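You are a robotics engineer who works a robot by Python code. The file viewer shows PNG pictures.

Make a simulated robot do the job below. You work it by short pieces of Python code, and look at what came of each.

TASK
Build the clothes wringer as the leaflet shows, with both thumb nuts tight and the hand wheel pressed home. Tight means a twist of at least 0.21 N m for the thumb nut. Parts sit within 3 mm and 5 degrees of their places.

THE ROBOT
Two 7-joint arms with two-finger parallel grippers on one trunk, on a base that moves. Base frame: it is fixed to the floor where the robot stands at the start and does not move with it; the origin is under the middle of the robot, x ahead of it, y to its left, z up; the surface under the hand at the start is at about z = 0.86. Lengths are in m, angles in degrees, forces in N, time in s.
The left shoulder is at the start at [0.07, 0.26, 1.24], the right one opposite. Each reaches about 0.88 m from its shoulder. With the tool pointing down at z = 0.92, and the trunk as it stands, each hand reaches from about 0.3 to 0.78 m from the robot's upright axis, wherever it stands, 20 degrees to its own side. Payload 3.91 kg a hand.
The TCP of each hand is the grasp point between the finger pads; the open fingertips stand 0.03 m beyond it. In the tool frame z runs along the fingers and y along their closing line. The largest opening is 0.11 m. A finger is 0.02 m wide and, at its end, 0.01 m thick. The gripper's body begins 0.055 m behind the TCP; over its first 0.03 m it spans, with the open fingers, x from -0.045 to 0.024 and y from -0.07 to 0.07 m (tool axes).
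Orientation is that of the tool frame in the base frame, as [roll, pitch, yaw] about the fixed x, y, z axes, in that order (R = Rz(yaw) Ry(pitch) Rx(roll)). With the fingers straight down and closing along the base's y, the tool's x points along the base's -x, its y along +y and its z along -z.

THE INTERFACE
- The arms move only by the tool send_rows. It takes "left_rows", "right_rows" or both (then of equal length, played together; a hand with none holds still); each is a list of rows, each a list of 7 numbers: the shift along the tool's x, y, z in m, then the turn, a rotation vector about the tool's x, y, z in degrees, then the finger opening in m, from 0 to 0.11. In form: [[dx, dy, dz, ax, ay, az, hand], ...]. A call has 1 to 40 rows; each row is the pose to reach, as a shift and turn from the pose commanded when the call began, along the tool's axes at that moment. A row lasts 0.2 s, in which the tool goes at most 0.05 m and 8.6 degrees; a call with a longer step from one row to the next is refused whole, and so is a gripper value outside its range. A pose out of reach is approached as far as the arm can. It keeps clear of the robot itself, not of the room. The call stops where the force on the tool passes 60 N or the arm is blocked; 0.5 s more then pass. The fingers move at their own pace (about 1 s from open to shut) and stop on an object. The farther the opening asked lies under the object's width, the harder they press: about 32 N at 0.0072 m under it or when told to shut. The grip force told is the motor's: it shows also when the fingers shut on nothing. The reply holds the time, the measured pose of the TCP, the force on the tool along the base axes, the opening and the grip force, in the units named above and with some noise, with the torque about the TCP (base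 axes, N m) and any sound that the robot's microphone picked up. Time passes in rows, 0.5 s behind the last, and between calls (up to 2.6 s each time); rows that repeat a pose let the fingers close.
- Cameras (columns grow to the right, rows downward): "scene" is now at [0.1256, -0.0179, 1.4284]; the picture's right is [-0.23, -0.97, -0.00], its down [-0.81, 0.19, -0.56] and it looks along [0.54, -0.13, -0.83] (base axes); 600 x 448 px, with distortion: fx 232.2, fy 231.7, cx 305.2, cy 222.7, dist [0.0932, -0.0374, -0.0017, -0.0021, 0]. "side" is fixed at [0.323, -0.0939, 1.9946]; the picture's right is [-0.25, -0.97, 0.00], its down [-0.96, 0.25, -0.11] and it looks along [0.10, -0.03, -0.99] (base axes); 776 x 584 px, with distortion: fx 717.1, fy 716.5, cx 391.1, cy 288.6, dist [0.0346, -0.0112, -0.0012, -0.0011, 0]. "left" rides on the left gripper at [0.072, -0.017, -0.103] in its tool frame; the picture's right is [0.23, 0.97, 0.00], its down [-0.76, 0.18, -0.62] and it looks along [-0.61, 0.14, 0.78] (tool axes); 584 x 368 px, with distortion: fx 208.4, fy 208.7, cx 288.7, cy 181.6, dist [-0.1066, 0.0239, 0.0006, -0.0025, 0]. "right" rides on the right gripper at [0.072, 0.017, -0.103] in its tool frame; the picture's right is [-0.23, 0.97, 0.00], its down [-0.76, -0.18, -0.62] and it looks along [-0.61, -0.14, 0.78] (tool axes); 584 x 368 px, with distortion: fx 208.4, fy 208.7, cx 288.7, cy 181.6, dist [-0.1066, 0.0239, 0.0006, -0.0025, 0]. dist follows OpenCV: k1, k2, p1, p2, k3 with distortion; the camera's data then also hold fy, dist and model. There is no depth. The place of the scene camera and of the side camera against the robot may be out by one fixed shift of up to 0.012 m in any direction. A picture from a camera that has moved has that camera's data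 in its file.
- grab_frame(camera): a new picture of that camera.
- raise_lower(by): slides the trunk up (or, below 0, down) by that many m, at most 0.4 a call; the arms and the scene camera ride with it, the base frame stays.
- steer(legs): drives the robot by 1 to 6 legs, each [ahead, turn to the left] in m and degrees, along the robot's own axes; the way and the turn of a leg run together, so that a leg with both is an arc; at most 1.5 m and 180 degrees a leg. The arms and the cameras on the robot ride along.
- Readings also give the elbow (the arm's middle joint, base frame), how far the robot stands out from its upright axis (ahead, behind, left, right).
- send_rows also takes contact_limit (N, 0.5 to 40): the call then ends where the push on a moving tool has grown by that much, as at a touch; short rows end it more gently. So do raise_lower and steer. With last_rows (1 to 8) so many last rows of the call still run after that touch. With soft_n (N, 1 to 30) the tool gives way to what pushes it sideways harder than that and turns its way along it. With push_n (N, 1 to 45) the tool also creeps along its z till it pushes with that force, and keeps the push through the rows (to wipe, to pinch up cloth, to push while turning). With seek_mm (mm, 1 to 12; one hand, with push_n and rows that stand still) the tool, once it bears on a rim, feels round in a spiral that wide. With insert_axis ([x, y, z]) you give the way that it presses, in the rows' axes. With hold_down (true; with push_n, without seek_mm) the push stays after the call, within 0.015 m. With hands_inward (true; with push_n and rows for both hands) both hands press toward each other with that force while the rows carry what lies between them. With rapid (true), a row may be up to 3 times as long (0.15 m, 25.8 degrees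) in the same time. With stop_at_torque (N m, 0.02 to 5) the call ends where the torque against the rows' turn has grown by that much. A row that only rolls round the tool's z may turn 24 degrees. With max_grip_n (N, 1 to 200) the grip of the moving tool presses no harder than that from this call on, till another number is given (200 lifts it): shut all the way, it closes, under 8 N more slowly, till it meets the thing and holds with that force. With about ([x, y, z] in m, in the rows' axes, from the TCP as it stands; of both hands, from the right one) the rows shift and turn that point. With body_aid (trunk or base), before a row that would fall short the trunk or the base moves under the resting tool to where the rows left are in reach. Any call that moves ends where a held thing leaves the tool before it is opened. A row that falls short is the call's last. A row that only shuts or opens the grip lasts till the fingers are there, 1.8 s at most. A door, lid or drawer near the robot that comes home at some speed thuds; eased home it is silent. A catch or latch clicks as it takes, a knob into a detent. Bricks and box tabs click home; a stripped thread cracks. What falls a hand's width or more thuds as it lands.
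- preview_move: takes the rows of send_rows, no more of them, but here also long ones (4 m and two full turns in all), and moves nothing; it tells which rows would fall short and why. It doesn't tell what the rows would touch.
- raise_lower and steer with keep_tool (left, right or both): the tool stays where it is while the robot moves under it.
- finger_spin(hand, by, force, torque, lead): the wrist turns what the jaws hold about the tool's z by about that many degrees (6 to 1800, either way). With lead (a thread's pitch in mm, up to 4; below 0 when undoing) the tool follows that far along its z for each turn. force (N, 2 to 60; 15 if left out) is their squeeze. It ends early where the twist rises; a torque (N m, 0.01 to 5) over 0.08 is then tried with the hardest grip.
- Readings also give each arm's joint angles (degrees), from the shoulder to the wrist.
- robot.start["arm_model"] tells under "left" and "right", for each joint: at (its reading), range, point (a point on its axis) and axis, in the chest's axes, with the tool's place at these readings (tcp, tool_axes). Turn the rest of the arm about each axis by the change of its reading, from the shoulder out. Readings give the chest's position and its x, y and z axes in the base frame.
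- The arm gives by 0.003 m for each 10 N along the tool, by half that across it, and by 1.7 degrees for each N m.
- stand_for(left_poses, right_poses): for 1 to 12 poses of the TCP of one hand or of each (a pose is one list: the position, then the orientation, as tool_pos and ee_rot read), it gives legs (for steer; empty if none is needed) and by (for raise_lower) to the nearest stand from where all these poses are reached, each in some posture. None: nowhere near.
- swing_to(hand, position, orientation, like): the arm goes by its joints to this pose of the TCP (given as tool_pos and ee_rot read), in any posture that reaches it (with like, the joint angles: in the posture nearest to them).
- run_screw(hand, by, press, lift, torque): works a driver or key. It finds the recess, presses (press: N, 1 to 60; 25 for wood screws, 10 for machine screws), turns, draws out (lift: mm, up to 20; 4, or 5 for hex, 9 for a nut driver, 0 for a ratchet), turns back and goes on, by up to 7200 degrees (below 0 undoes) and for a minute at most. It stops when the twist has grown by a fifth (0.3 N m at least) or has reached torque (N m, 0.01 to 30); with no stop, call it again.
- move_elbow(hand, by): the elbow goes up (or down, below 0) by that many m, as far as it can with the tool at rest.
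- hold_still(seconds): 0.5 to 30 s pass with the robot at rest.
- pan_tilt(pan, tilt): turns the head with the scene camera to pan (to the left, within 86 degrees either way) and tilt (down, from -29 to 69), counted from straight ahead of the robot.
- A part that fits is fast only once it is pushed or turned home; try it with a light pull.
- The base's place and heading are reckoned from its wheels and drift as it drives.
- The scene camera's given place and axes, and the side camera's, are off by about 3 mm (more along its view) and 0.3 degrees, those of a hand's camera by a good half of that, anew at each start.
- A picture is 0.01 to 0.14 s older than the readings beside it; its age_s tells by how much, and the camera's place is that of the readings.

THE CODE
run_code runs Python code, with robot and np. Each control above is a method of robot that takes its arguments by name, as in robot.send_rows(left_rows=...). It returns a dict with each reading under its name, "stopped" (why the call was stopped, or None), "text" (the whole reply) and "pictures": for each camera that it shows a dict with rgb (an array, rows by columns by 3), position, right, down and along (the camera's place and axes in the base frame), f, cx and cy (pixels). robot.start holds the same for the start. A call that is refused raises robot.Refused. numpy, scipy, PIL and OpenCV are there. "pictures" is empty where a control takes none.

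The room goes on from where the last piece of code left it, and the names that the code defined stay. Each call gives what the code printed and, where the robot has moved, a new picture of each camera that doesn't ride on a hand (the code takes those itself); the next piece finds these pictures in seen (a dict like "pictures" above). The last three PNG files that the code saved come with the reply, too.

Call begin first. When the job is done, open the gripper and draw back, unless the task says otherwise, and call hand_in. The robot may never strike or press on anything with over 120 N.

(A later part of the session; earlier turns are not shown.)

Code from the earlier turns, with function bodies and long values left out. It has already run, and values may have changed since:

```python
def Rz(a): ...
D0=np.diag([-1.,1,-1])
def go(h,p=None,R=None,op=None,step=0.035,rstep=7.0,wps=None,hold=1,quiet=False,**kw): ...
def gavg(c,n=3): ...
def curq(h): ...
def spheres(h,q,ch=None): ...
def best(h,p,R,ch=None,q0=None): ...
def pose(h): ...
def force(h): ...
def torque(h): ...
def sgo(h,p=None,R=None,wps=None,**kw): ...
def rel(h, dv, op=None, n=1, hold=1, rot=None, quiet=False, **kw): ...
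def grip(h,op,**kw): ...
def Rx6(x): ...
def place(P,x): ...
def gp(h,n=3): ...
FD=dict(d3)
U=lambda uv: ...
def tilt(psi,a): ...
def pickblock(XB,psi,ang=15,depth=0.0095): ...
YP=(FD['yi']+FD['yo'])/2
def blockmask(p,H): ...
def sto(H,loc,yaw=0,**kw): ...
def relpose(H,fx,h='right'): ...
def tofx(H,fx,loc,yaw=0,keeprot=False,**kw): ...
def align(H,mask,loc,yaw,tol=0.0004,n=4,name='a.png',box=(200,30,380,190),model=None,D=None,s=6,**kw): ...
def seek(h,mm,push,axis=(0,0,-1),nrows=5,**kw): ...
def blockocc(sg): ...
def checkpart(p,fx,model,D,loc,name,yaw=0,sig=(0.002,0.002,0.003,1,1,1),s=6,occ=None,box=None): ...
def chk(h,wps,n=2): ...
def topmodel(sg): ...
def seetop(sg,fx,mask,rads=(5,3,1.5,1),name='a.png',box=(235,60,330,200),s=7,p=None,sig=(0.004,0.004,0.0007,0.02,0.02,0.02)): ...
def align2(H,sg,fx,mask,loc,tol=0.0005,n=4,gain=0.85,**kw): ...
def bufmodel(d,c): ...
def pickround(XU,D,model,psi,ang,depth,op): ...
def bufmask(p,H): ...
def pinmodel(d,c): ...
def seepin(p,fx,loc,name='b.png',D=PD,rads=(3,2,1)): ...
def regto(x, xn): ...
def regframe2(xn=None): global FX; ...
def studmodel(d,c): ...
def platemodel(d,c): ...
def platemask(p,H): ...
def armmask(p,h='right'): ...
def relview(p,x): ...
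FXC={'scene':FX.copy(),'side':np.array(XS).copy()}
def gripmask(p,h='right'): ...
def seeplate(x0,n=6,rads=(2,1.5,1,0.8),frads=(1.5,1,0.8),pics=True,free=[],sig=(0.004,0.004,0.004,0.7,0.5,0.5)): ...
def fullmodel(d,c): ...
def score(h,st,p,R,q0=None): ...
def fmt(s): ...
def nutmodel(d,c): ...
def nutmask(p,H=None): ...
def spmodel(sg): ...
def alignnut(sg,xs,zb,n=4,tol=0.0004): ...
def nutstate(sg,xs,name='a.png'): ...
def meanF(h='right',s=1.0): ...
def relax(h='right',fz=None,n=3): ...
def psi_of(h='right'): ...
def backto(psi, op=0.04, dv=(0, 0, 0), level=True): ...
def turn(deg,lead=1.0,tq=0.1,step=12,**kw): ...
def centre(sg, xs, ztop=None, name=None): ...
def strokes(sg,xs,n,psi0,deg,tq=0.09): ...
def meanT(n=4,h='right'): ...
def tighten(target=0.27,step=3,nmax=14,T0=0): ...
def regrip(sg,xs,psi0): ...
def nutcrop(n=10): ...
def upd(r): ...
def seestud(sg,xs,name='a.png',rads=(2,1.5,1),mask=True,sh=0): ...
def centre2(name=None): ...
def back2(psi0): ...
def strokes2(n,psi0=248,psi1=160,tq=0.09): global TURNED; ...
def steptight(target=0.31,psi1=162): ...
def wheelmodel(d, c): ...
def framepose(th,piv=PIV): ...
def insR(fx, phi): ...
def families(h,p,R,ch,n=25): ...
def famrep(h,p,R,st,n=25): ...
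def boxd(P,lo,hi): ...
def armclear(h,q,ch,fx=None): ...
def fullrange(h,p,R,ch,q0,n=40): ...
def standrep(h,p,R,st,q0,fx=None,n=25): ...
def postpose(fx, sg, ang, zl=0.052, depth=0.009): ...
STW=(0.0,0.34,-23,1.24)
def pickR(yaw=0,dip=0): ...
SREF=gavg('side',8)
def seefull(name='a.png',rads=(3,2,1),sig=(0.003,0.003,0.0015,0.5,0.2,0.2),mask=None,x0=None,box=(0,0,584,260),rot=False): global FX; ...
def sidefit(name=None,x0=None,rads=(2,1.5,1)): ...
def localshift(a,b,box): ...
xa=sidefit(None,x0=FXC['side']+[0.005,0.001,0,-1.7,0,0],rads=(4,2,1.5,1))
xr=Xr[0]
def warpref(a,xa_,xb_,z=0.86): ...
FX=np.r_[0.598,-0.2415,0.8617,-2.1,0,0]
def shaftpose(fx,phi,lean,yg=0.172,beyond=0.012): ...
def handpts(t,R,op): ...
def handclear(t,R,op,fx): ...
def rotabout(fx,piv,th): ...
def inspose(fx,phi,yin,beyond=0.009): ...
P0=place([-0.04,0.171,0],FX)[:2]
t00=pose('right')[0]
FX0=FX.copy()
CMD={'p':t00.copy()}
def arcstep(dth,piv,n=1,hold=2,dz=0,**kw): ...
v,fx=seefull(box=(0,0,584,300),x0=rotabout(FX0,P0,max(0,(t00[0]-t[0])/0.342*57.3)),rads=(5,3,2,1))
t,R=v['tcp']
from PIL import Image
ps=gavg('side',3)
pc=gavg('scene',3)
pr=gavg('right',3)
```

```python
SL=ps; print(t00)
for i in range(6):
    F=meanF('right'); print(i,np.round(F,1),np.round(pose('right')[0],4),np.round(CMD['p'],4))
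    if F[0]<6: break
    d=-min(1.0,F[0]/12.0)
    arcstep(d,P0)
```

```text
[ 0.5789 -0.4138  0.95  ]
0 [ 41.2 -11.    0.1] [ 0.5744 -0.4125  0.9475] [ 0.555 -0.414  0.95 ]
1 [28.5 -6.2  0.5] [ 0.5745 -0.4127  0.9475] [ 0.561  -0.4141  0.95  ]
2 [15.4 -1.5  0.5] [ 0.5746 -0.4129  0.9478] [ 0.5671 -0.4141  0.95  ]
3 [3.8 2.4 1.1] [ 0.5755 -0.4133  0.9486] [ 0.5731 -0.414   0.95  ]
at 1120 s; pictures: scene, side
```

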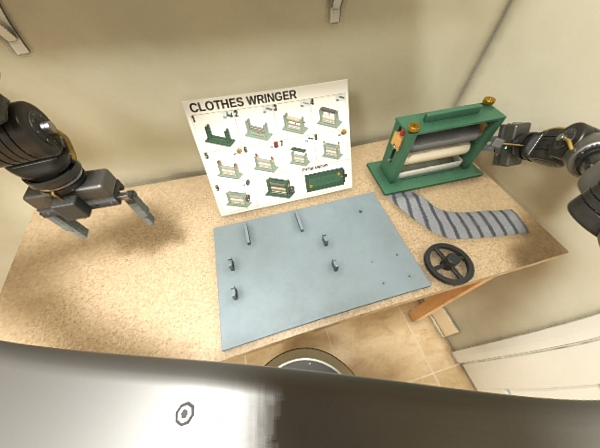

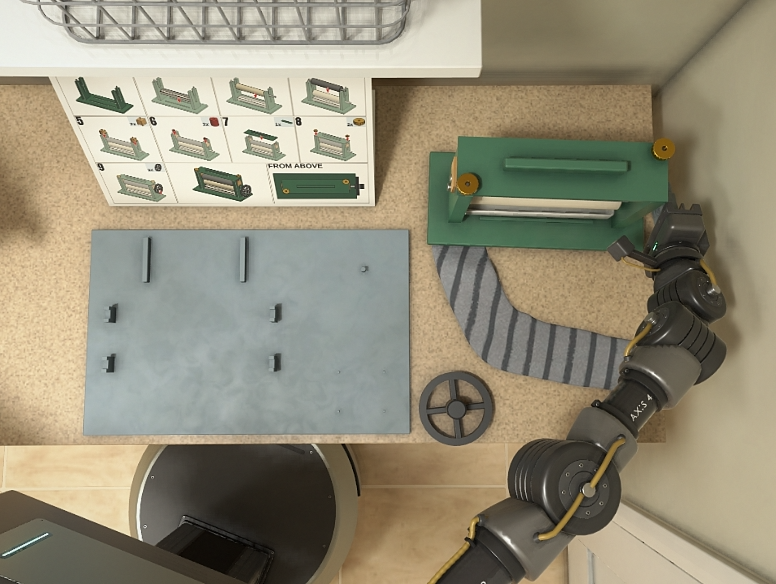

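```python
relax('right',fz=0.0,n=3)
grip('right',0.035)
print(np.round(meanF('right'),1))
p,R=pose('right')
rel('right',-0.03*R[:,2],n=3,hold=1,contact_limit=8)
rel('right',-0.06*R[:,2]+np.array([0,0.004,0]),n=4,hold=1,contact_limit=8)
S2=gavg('side',4)
import inspect
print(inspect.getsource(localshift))
for nm,b in dict(nutL=(452,170,484,198),nutR=(650,135,680,163),rib=(498,152,540,178),baseBL=(422,146,450,170),baseFL=(422,228,446,252),baseF=(500,238,580,256),sockheel=(470,320,520,378),sockcuff=(560,325,605,392),socktoe=(432,252,500,290)).items():
    print(nm,np.round(localshift(SL,S2,b),2),np.round(localshift(SREF,S2,b),2))
```

```text
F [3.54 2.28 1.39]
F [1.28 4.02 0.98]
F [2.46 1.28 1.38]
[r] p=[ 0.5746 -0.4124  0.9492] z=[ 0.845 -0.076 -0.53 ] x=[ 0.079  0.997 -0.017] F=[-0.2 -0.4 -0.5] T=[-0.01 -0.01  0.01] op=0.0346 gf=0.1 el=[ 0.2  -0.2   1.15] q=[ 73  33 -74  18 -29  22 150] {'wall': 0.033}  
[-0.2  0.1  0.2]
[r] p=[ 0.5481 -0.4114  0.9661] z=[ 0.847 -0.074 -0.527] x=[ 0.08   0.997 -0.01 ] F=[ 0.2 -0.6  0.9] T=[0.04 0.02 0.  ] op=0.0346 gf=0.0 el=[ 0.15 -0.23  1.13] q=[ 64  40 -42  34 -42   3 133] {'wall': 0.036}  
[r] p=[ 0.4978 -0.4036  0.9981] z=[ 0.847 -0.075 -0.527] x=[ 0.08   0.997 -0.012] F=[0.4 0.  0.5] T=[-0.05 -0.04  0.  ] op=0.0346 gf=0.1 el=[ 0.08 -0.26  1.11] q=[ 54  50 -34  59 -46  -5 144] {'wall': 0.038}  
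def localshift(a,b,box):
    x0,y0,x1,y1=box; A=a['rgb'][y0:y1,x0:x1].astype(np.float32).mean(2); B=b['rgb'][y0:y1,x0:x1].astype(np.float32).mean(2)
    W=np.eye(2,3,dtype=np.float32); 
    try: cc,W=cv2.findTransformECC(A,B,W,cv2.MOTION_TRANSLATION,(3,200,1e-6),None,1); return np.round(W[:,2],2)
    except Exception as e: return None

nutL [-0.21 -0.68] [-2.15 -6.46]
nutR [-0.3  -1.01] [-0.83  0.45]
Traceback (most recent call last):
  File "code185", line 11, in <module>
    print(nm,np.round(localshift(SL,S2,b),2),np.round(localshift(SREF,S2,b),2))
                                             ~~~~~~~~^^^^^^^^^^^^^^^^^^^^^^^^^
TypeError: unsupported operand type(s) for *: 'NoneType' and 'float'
at 1132 s; pictures: scene, side
```

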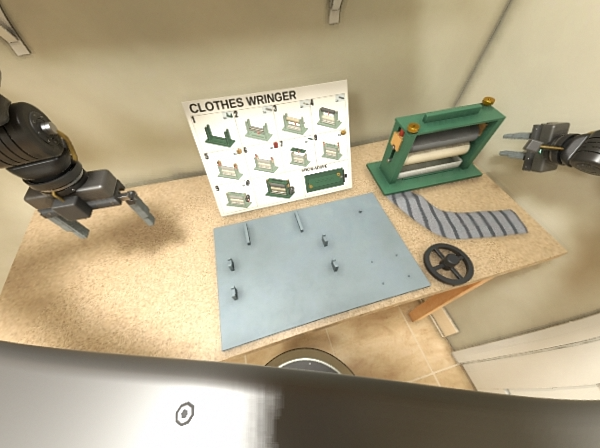

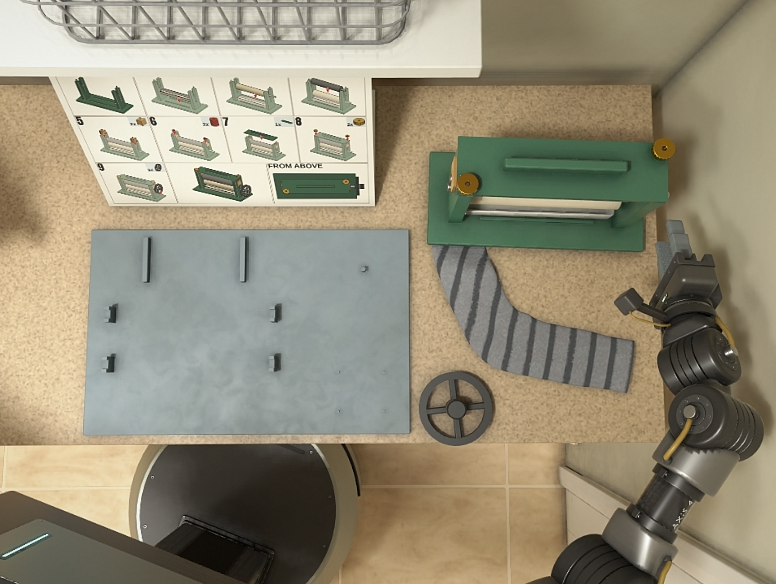

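```python
for nm,b in dict(nutL=(452,170,484,198),nutR=(650,135,680,163),rib=(498,152,540,178),baseBL=(422,146,450,170),baseFL=(422,228,446,252),baseF=(500,238,580,256),sockheel=(470,320,520,378),sockcuff=(560,325,605,392),socktoe=(432,252,500,290)).items():
    print(nm,localshift(SL,S2,b),localshift(SREF,S2,b))
a=Image.fromarray(SREF['rgb'].astype(np.uint8)).crop((400,200,660,420)).resize((1040,880),Image.LANCZOS); a.save('a.png')
a=Image.fromarray(S2['rgb'].astype(np.uint8)).crop((400,200,660,420)).resize((1040,880),Image.LANCZOS); a.save('b.png')
pc=gavg('scene',4)
Image.fromarray(pc['rgb'].astype(np.uint8)).crop((355,150,455,225)).resize((1200,900),Image.LANCZOS).save('c.png')
```

```text
nutL [-0.21 -0.68] [-2.15 -6.46]
nutR [-0.3  -1.01] [-0.83  0.45]
rib [ 0.04 -0.73] None
baseBL [-0.05  0.3 ] [ 0.24 -5.79]
baseFL [0.05 0.18] [4.44 4.94]
baseF [-0.09  0.02] [-0.15 -0.77]
sockheel [-0.02 -0.02] [-5.72 -4.47]
sockcuff [0.   0.01] None
socktoe [-0.01  0.02] [-12.79 -13.56]
at 1132 s; pictures: a.png, b.png, c.png
```

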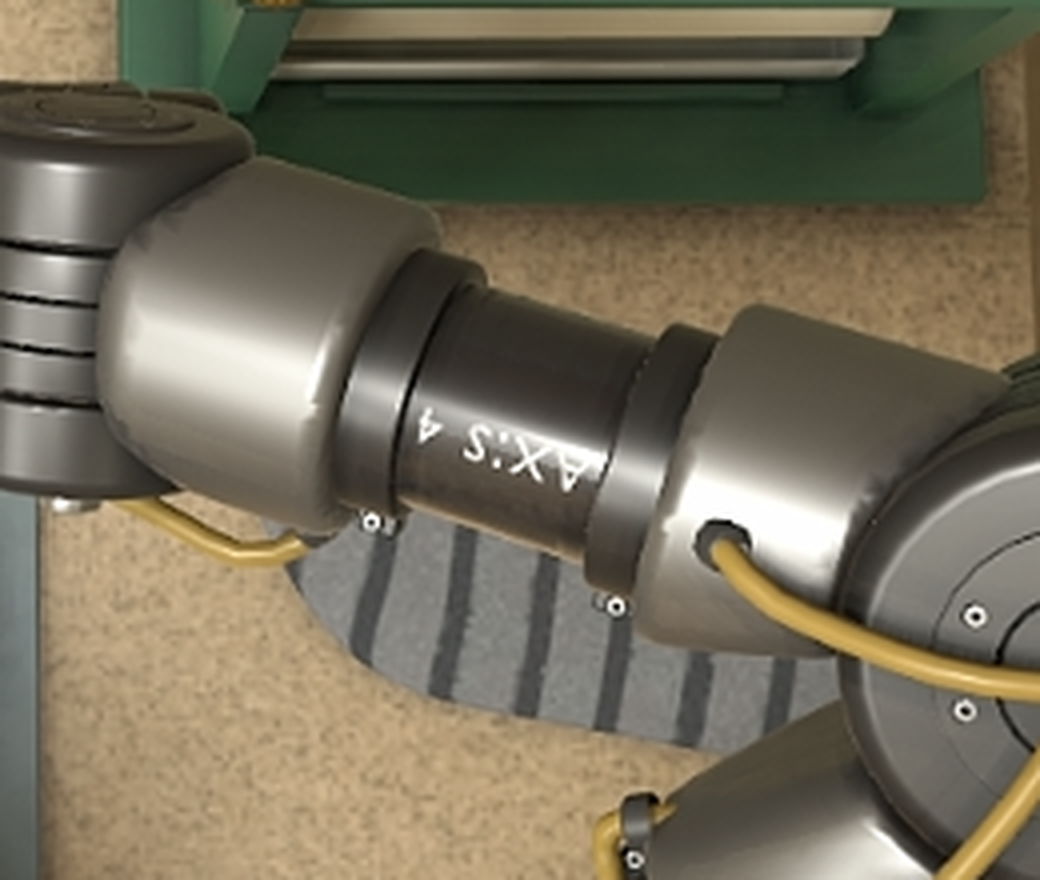

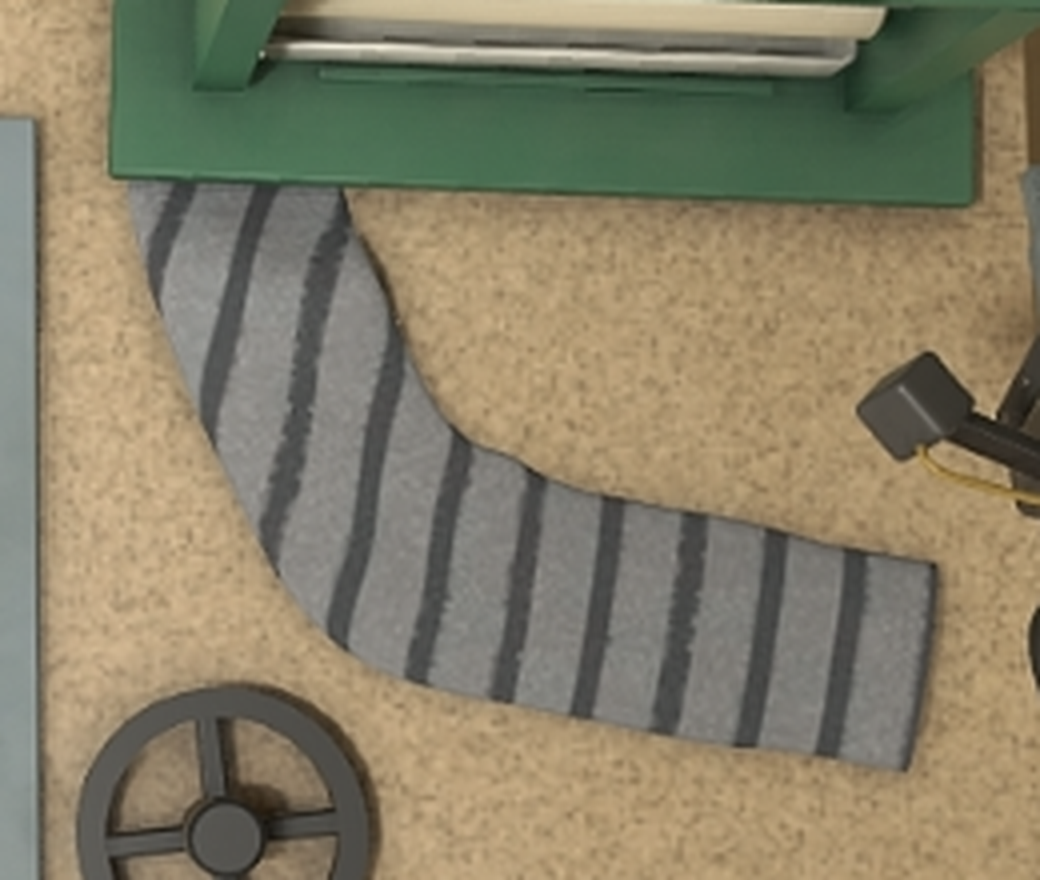

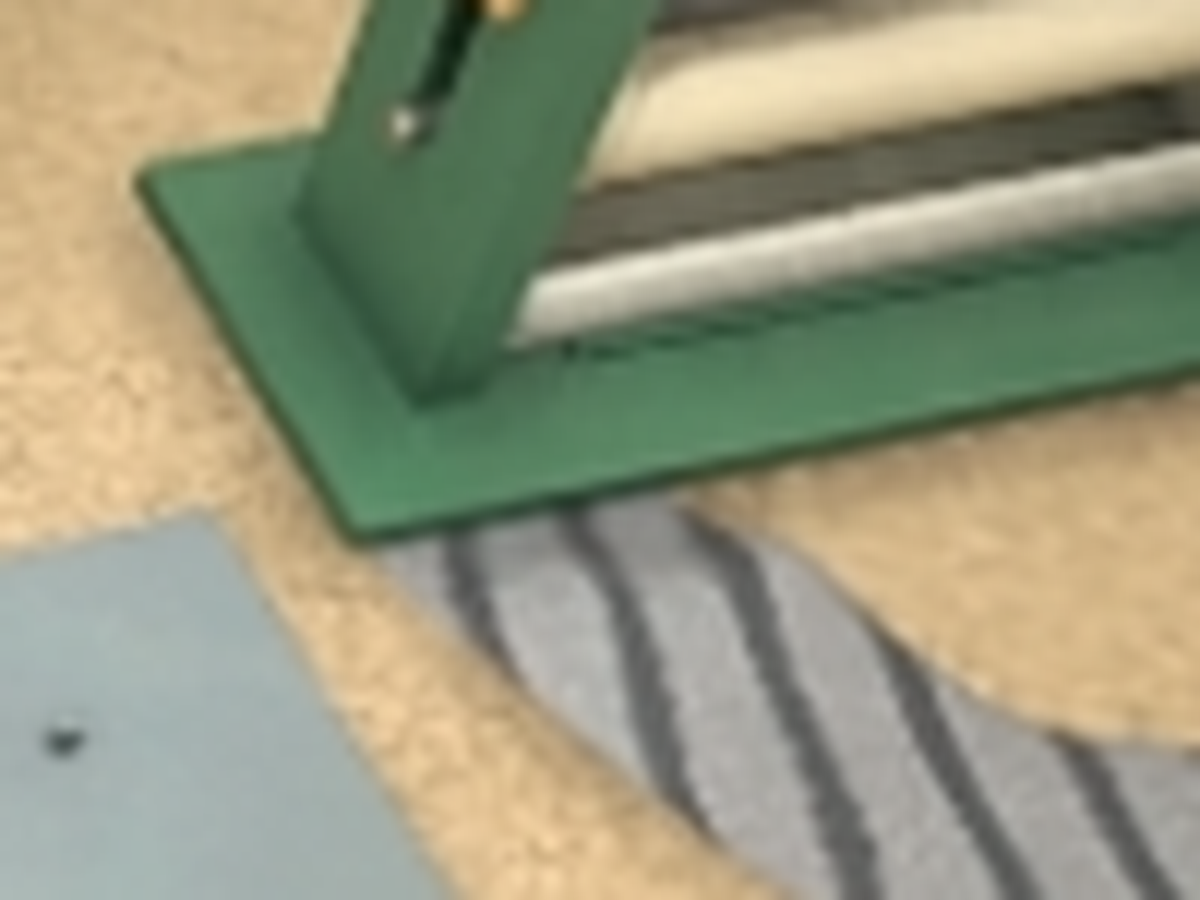

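```python
print(D0)
xs=sidefit('a.png',xa); print(xs, xa, xr)
FC=np.r_[FX0[:2],0.8615,FX0[3],0,0]
BR=place([0.075,-0.171,0],FC)[:2]; print('BR',BR)
q0=curq('right')
for th in (6,8,10,12,14):
    fx=rotabout(FC,BR,th)
    for phi in (10,15,20,25):
        t,R=inspose(fx,phi,0.182)
        hc=handclear(t,R,0.03,fx)
        print(th,round(fx[3],1),phi,'wall',min(v[0] for v in hc.values()),[k for k,v in hc.items() if v[0]==min(v[0] for v in hc.values())],'frame',min(v[1] for v in hc.values()),'table',min(v[2] for v in hc.values()))
    t,R=inspose(fx,18,0.182); print('   ',standrep('right',t,R,STW,q0,fx))
```

```text
[[-1.  0.  0.]
 [ 0.  1.  0.]
 [ 0.  0. -1.]]
[ 0.5995 -0.2413  0.8583 -2.1146  0.1062  0.427 ] [ 0.6002 -0.2413  0.8583 -2.0694  0.1     0.4322] [ 0.5947 -0.2433  0.8582 -0.0953  0.0979  0.4475]
BR [ 0.6653 -0.4144]
6 -8.3 10 wall 0.008 ['body2'] frame 0.023 table 0.024
6 -8.3 15 wall 0.007 ['body2'] frame 0.03 table 0.032
6 -8.3 20 wall 0.006 ['body2'] frame 0.037 table 0.04
6 -8.3 25 wall 0.005 ['body', 'body2'] frame 0.03 table 0.049
    q [ 66  33 -77  20  -5  27 163] m 18 el [ 0.17 -0.22  1.11] best {'wall': 0.012, 'table': 0.071, 'shelf': 0.446, 'frame': 0.058} worst {'wall': 0.012, 'table': 0.071, 'shelf': 0.405, 'frame': 0.058} j7 [146. 170.]
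8 -10.3 10 wall 0.014 ['body'] frame 0.023 table 0.024
8 -10.3 15 wall 0.013 ['body', 'body2'] frame 0.03 table 0.032
8 -10.3 20 wall 0.011 ['body'] frame 0.037 table 0.04
8 -10.3 25 wall 0.01 ['body', 'body2'] frame 0.03 table 0.049
    q [ 64  36 -70  29  -8  19 158] m 26 el [ 0.15 -0.23  1.11] best {'wall': 0.019, 'table': 0.071, 'shelf': 0.466, 'frame': 0.058} worst {'wall': 0.019, 'table': 0.071, 'shelf': 0.403, 'frame': 0.058} j7 [119. 170.]
10 -12.3 10 wall 0.019 ['body'] frame 0.023 table 0.024
10 -12.3 15 wall 0.018 ['body'] frame 0.03 table 0.032
10 -12.3 20 wall 0.016 ['body'] frame 0.037 table 0.04
10 -12.3 25 wall 0.014 ['body'] frame 0.03 table 0.049
    q [ 60  37 -58  34 -13  13 150] m 31 el [ 0.14 -0.23  1.1 ] best {'wall': 0.026, 'table': 0.071, 'shelf': 0.474, 'frame': 0.058} worst {'wall': 0.026, 'table': 0.071, 'shelf': 0.395, 'frame': 0.058} j7 [  5. 170.]
12 -14.3 10 wall 0.025 ['body'] frame 0.023 table 0.024
12 -14.3 15 wall 0.023 ['body'] frame 0.03 table 0.032
12 -14.3 20 wall 0.021 ['body'] frame 0.037 table 0.04
12 -14.3 25 wall 0.019 ['body'] frame 0.03 table 0.049
    q [ 58  37 -51  38 -14   7 147] m 36 el [ 0.13 -0.23  1.09] best {'wall': 0.033, 'table': 0.071, 'shelf': 0.473, 'frame': 0.058} worst {'wall': 0.033, 'table': 0.068, 'shelf': 0.385, 'frame': 0.058} j7 [  4. 169.]
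14 -16.3 10 wall 0.03 ['body'] frame 0.023 table 0.024
14 -16.3 15 wall 0.028 ['body'] frame 0.03 table 0.032
14 -16.3 20 wall 0.026 ['body'] frame 0.037 table 0.04
14 -16.3 25 wall 0.023 ['body'] frame 0.03 table 0.049
    q [ 55  37 -45  42 -15   2 144] m 40 el [ 0.13 -0.23  1.08] best {'wall': 0.041, 'table': 0.071, 'shelf': 0.473, 'frame': 0.058} worst {'wall': 0.041, 'table': 0.067, 'shelf': 0.379, 'frame': 0.058} j7 [  3. 170.]
at 1132 s; pictures: a.png
```

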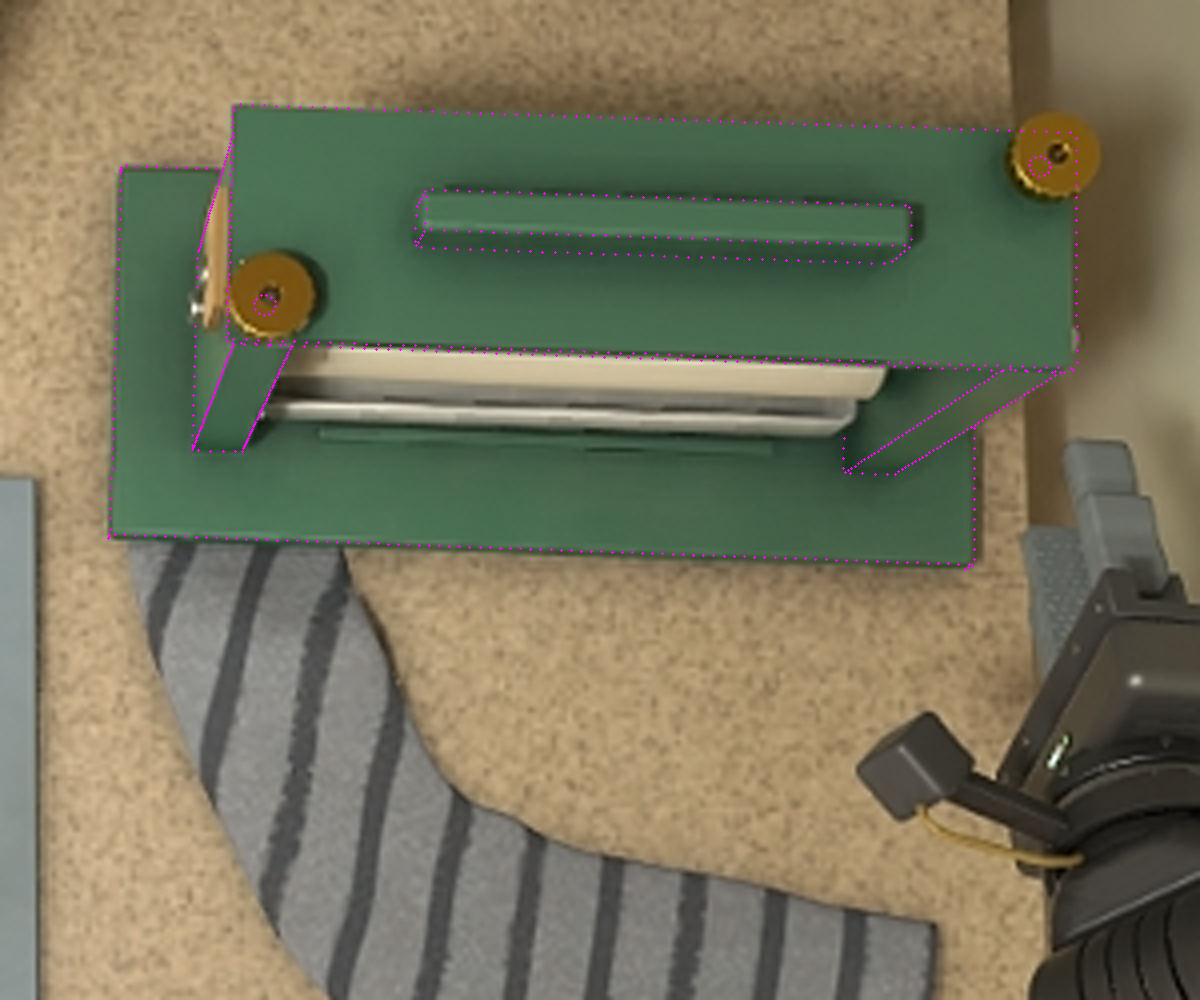

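```python
FX=FC.copy()
t,R=postpose(FX,1,62,0.053,0.012); print(t,R[:,2],R[:,0])
pre=t-0.07*R[:,2]
b,sm=best('right',t,R,None,[55,37,-45,60,-15,2,60]); print(np.round(b),armclear('right',b,None,FX))
wc=np.array([0.2695,-0.1075,0.88])
print('to wheel',min(min(np.linalg.norm(c-wc)-r for c,r in spheres('right',q)) for q in sm))
print(handclear(t,R,0.03,FX))
p,R0=pose('right')
w1=(np.array([0.45,-0.33,1.04]),R0)
w2=(np.array([0.45,-0.20,1.03]),R)
r=sgo('right',wps=[w1,w2,(pre,R)],op=0.032)
```

```text
[ 0.5475 -0.1093  0.9286] [ 0.8823 -0.0347 -0.4695] [ 0.4691 -0.0184  0.8829]
[ 29. -19.  38.  95. -46. -63. 170.] {'wall': 0.3302765086551069, 'table': 0.005258815524128518, 'shelf': 0.39055624676727446, 'frame': 0.06083542760371059}
to wheel 0.04556126821747539
{'finger': (0.343, 0.008, 0.057), 'tip': (0.351, 0.0, 0.045), 'body': (0.31, 0.051, 0.055), 'body2': (0.321, 0.07, 0.064), 'cam': (0.334, 0.029, 0.141)}
no ik
Traceback (most recent call last):
  File "code189", line 11, in <module>
    r=sgo('right',wps=[w1,w2,(pre,R)],op=0.032)
  File "code33", line 18, in sgo
    assert chk(h,w) and ok(h,wps=w),'unsafe'
           ^^^^^^^^^^^^^^^^^^^^^^^^
AssertionError: unsafe
at 1132 s; pictures: none, as the robot has not moved
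```

```python
def postdn(fx,sg,dip,zl=0.052,depth=0.011):
    z=np.array([np.cos(np.radians(dip)),0,-np.sin(np.radians(dip))]); x=np.array([-np.sin(np.radians(dip)),0,-np.cos(np.radians(dip))])
    R=Rx6(fx)@np.c_[x,np.cross(z,x),z]; tip=place([-FD['pw']+depth,sg*YP,zl],fx); return tip-0.03*R[:,2],R
for th in (-2.2,0,8,10):
  fx=rotabout(FC,BR,th)
  for dip in (36,42):
    t,R=postdn(fx,1,dip)
    print(th,dip,handclear(t,R,0.03,fx)); print('   ',standrep('right',t,R,STW,[40,37,-30,80,-15,2,60],fx))
print(curq('right'))
```

```text
-2.2 36 {'finger': (0.339, 0.005, 0.061), 'tip': (0.348, 0.0, 0.045), 'body': (0.304, 0.031, 0.084), 'body2': (0.314, 0.052, 0.089), 'cam': (0.366, 0.095, 0.024)}
    q [ 49  39 -54  96 -35 -38  78] m 47 el [ 0.1  -0.22  1.05] best {'wall': 0.19, 'table': 0.086, 'shelf': 0.367, 'frame': 0.051} worst {'wall': 0.158, 'table': 0.005, 'shelf': 0.339, 'frame': 0.051} j7 [-12. 120.]
-2.2 42 {'finger': (0.339, 0.002, 0.064), 'tip': (0.348, 0.0, 0.046), 'body': (0.304, 0.021, 0.093), 'body2': (0.314, 0.04, 0.101), 'cam': (0.366, 0.095, 0.04)}
    q [ 60  40 -67  94 -41 -35  91] m 42 el [ 0.13 -0.24  1.1 ] best {'wall': 0.177, 'table': 0.097, 'shelf': 0.331, 'frame': 0.042} worst {'wall': 0.163, 'table': 0.01, 'shelf': 0.308, 'frame': 0.042} j7 [-25. 127.]
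0 36 {'finger': (0.343, 0.005, 0.061), 'tip': (0.351, 0.0, 0.045), 'body': (0.309, 0.031, 0.084), 'body2': (0.32, 0.052, 0.089), 'cam': (0.374, 0.095, 0.024)}
    q [ 49  36 -54  95 -34 -41  78] m 49 el [ 0.12 -0.21  1.04] best {'wall': 0.199, 'table': 0.086, 'shelf': 0.361, 'frame': 0.051} worst {'wall': 0.166, 'table': 0.004, 'shelf': 0.324, 'frame': 0.051} j7 [-20. 125.]
0 42 {'finger': (0.343, 0.002, 0.064), 'tip': (0.351, 0.0, 0.046), 'body': (0.309, 0.021, 0.093), 'body2': (0.32, 0.04, 0.101), 'cam': (0.374, 0.095, 0.04)}
    q [ 60  37 -66  93 -42 -38  92] m 42 el [ 0.14 -0.23  1.09] best {'wall': 0.186, 'table': 0.097, 'shelf': 0.323, 'frame': 0.042} worst {'wall': 0.171, 'table': 0.007, 'shelf': 0.298, 'frame': 0.042} j7 [-37. 131.]
8 36 {'finger': (0.356, 0.005, 0.061), 'tip': (0.361, 0.0, 0.045), 'body': (0.326, 0.031, 0.084), 'body2': (0.34, 0.052, 0.089), 'cam': (0.399, 0.095, 0.024)}
    q [ 53  29 -58  87 -30 -48  80] m 52 el [ 0.16 -0.19  1.05] best {'wall': 0.227, 'table': 0.086, 'shelf': 0.34, 'frame': 0.051} worst {'wall': 0.199, 'table': 0.004, 'shelf': 0.274, 'frame': 0.051} j7 [-36. 142.]
8 42 {'finger': (0.356, 0.002, 0.064), 'tip': (0.361, 0.0, 0.046), 'body': (0.325, 0.021, 0.093), 'body2': (0.338, 0.04, 0.101), 'cam': (0.399, 0.095, 0.04)}
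    q [ 61  28 -63  84 -42 -46  93] m 41 el [ 0.19 -0.19  1.08] best {'wall': 0.223, 'table': 0.097, 'shelf': 0.299, 'frame': 0.042} worst {'wall': 0.206, 'table': 0.008, 'shelf': 0.256, 'frame': 0.042} j7 [-48. 147.]
10 36 {'finger': (0.358, 0.005, 0.061), 'tip': (0.362, 0.0, 0.045), 'body': (0.33, 0.031, 0.084), 'body2': (0.344, 0.052, 0.089), 'cam': (0.405, 0.095, 0.024)}
    q [ 53  27 -58  85 -29 -50  80] m 49 el [ 0.17 -0.18  1.05] best {'wall': 0.236, 'table': 0.086, 'shelf': 0.336, 'frame': 0.051} worst {'wall': 0.209, 'table': 0.005, 'shelf': 0.263, 'frame': 0.051} j7 [-37. 147.]
10 42 {'finger': (0.358, 0.002, 0.064), 'tip': (0.362, 0.0, 0.046), 'body': (0.328, 0.021, 0.093), 'body2': (0.342, 0.04, 0.101), 'cam': (0.404, 0.095, 0.04)}
    q [ 61  26 -63  81 -42 -47  93] m 42 el [ 0.2  -0.18  1.08] best {'wall': 0.233, 'table': 0.097, 'shelf': 0.295, 'frame': 0.042} worst {'wall': 0.217, 'table': 0.011, 'shelf': 0.248, 'frame': 0.042} j7 [-47. 150.]
[ 54.   50.  -33.7  58.7 -46.3  -5.2 143.5]
at 1132 s; pictures: none, as the robot has not moved
```

```python
t,R=postdn(FX,1,38); pre=t-0.06*R[:,2]
p,R0=pose('right')
w1=(np.array([0.46,-0.33,1.04]),R0)
w2=(np.array([0.46,-0.20,1.03]),R)
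r=sgo('right',wps=[w1,w2,(pre,R)],op=0.032)
v=gp('right',4)
Image.fromarray(v['rgb'].astype(np.uint8)).rotate(180).resize((1460,920),Image.LANCZOS).save('a.png')
print(v['position'])
```

```text
[r] p=[ 0.4988 -0.1064  0.9683] z=[ 0.785 -0.029 -0.618] x=[-0.618  0.023 -0.786] F=[ 0.9  0.3 -0.1] T=[0.04 0.   0.02] op=0.0317 gf=0.1 el=[ 0.09 -0.24  1.07] q=[ 50  45 -51 108 -48 -43  93]   
[ 0.3741 -0.0848  0.973 ]
at 1137 s; pictures: scene, side, a.png
```

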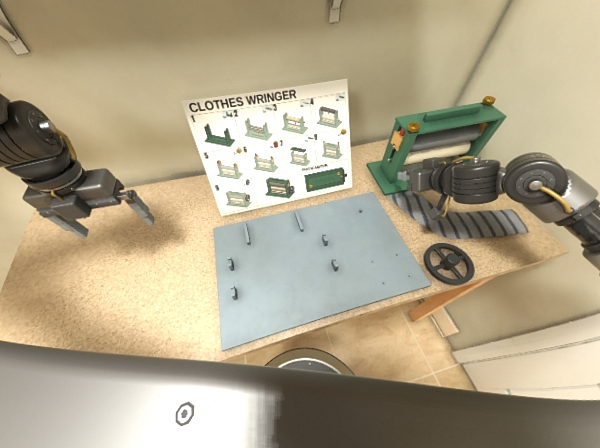

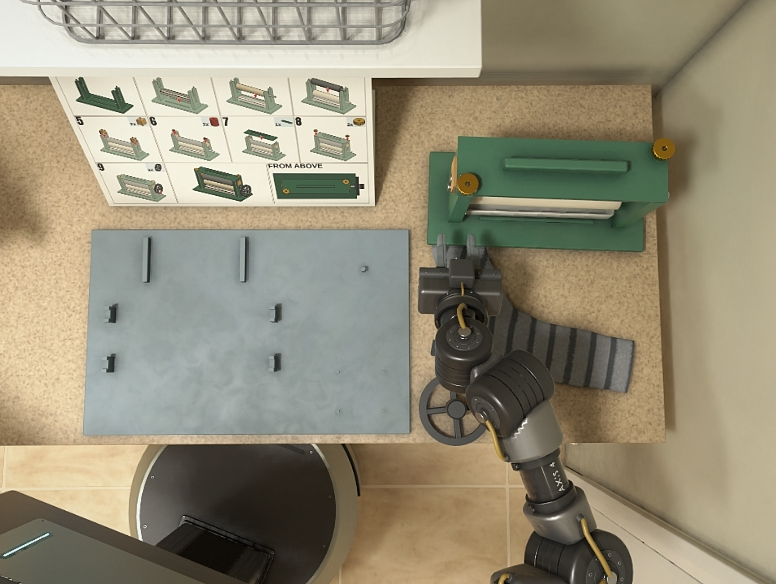

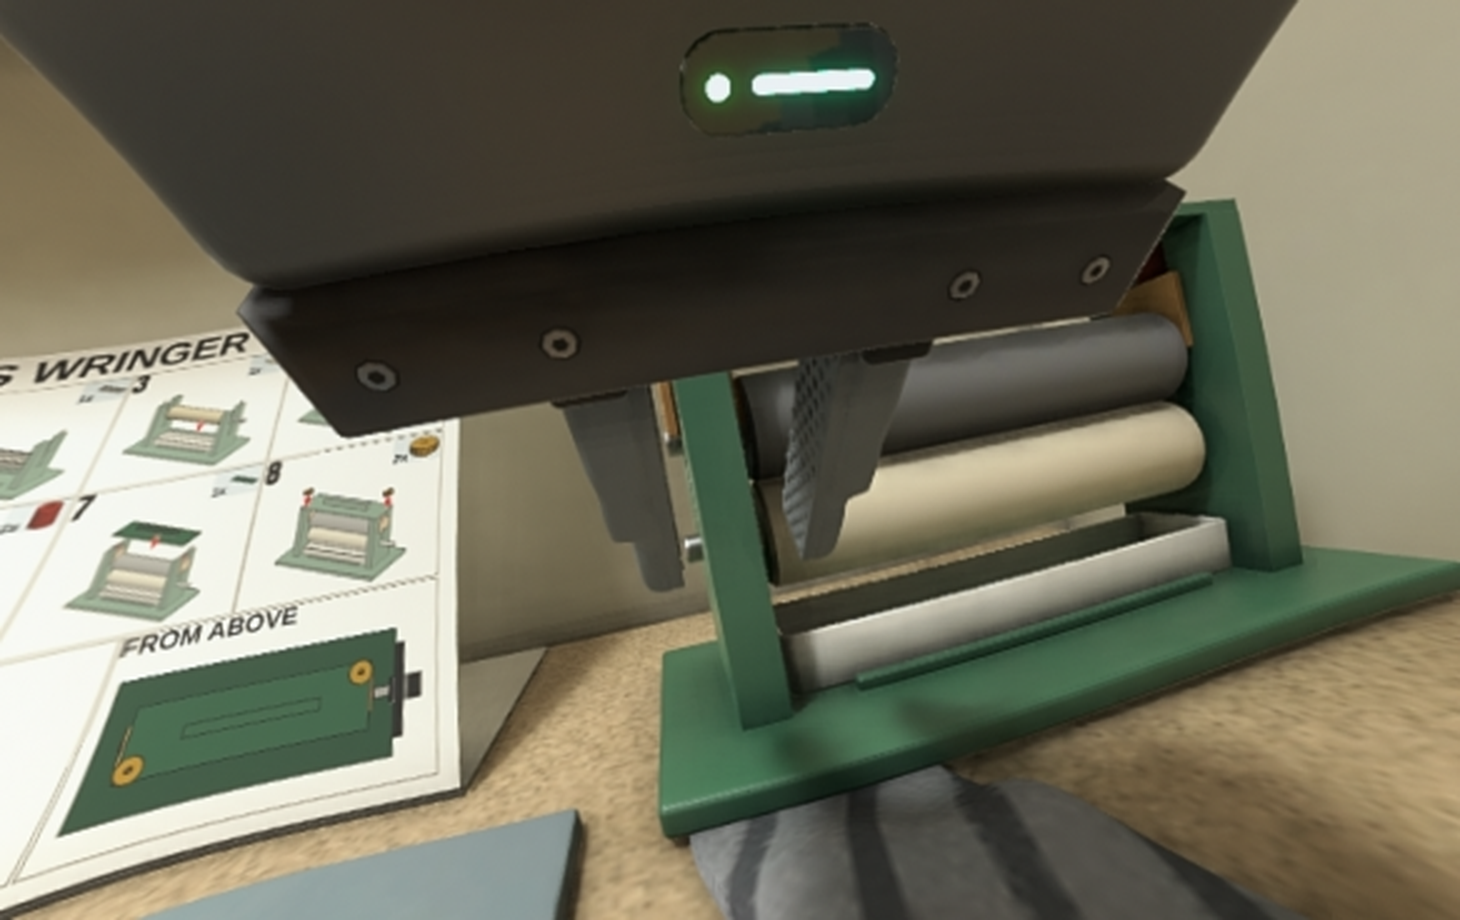

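```python
def mk(v):
    m=np.zeros(v['rgb'].shape[:2],bool); return m
v,x=seefull('a.png',rads=(3,2,1),sig=(0.003,0.003,0.002,0.6,0.5,0.5),box=(0,0,584,368),rot=True)
print(np.round(x,4))
```

```text
{} n [437] mad 0.17 [[ 0.596  -0.2438  0.8616 -2.3181 -0.4883  0.4424]]
[ 0.596  -0.2438  0.8616 -2.3181 -0.4883  0.4424]
at 1137 s; pictures: a.png
```

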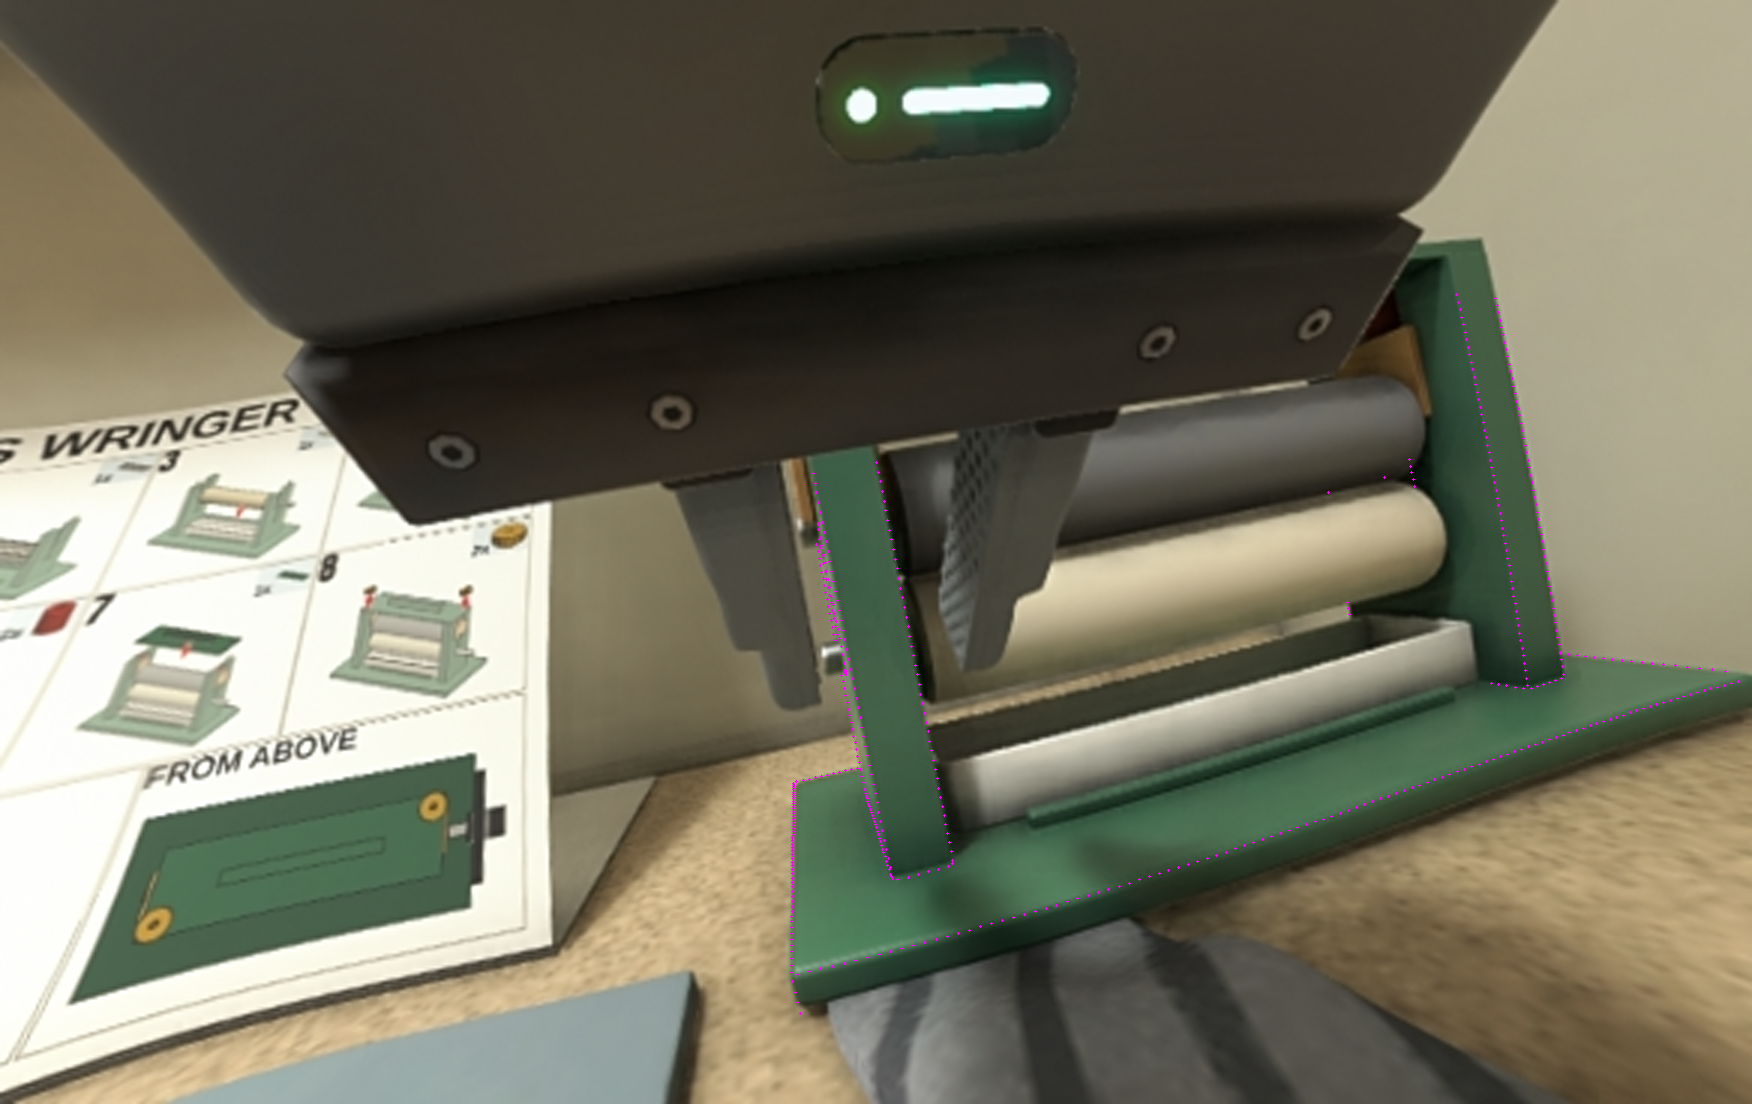

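```python
print(FXC)
im=Image.fromarray(v['rgb'].astype(np.uint8)).rotate(180).crop((240,230,584,368)).resize((1720,690),Image.LANCZOS)
a=np.asarray(im).astype(float); a=255*(a/255)**0.6; Image.fromarray(a.astype(np.uint8)).save('a.png')
t,R=postdn(FX,1,38); print(t)
r=go('right',t-0.025*R[:,2],R,op=0.030)
r=go('right',t,R,op=0.030,step=0.005,contact_limit=4)
v2=gp('right',4)
im=Image.fromarray(v2['rgb'].astype(np.uint8)).rotate(180).resize((1460,920),Image.LANCZOS)
a=np.asarray(im).astype(float); a=255*(a/255)**0.7; Image.fromarray(a.astype(np.uint8)).save('b.png')
```

```text
{'scene': array([ 0.5908, -0.253 ,  0.863 , -0.5125, -0.1407,  0.3254]), 'side': array([ 0.595 , -0.2434,  0.8582,  0.0321,  0.0974,  0.446 ])}
[ 0.5484 -0.1125  0.9321]
[r] p=[ 0.53   -0.1121  0.9469] z=[ 0.788 -0.027 -0.616] x=[-0.615  0.024 -0.788] F=[ 0.2 -1.1  0.3] T=[ 0.01 -0.04  0.  ] op=0.0298 gf=0.0 el=[ 0.11 -0.22  1.06] q=[ 50  41 -52 100 -42 -41  85]   
[r] p=[ 0.5494 -0.1125  0.9308] z=[ 0.786 -0.032 -0.617] x=[-0.616  0.028 -0.787] F=[-0.1 -0.  -0.2] T=[0.03 0.02 0.  ] op=0.0298 gf=0.1 el=[ 0.12 -0.21  1.06] q=[ 50  39 -53  95 -38 -40  81]
at 1139 s; pictures: scene, side, a.png, b.png
```

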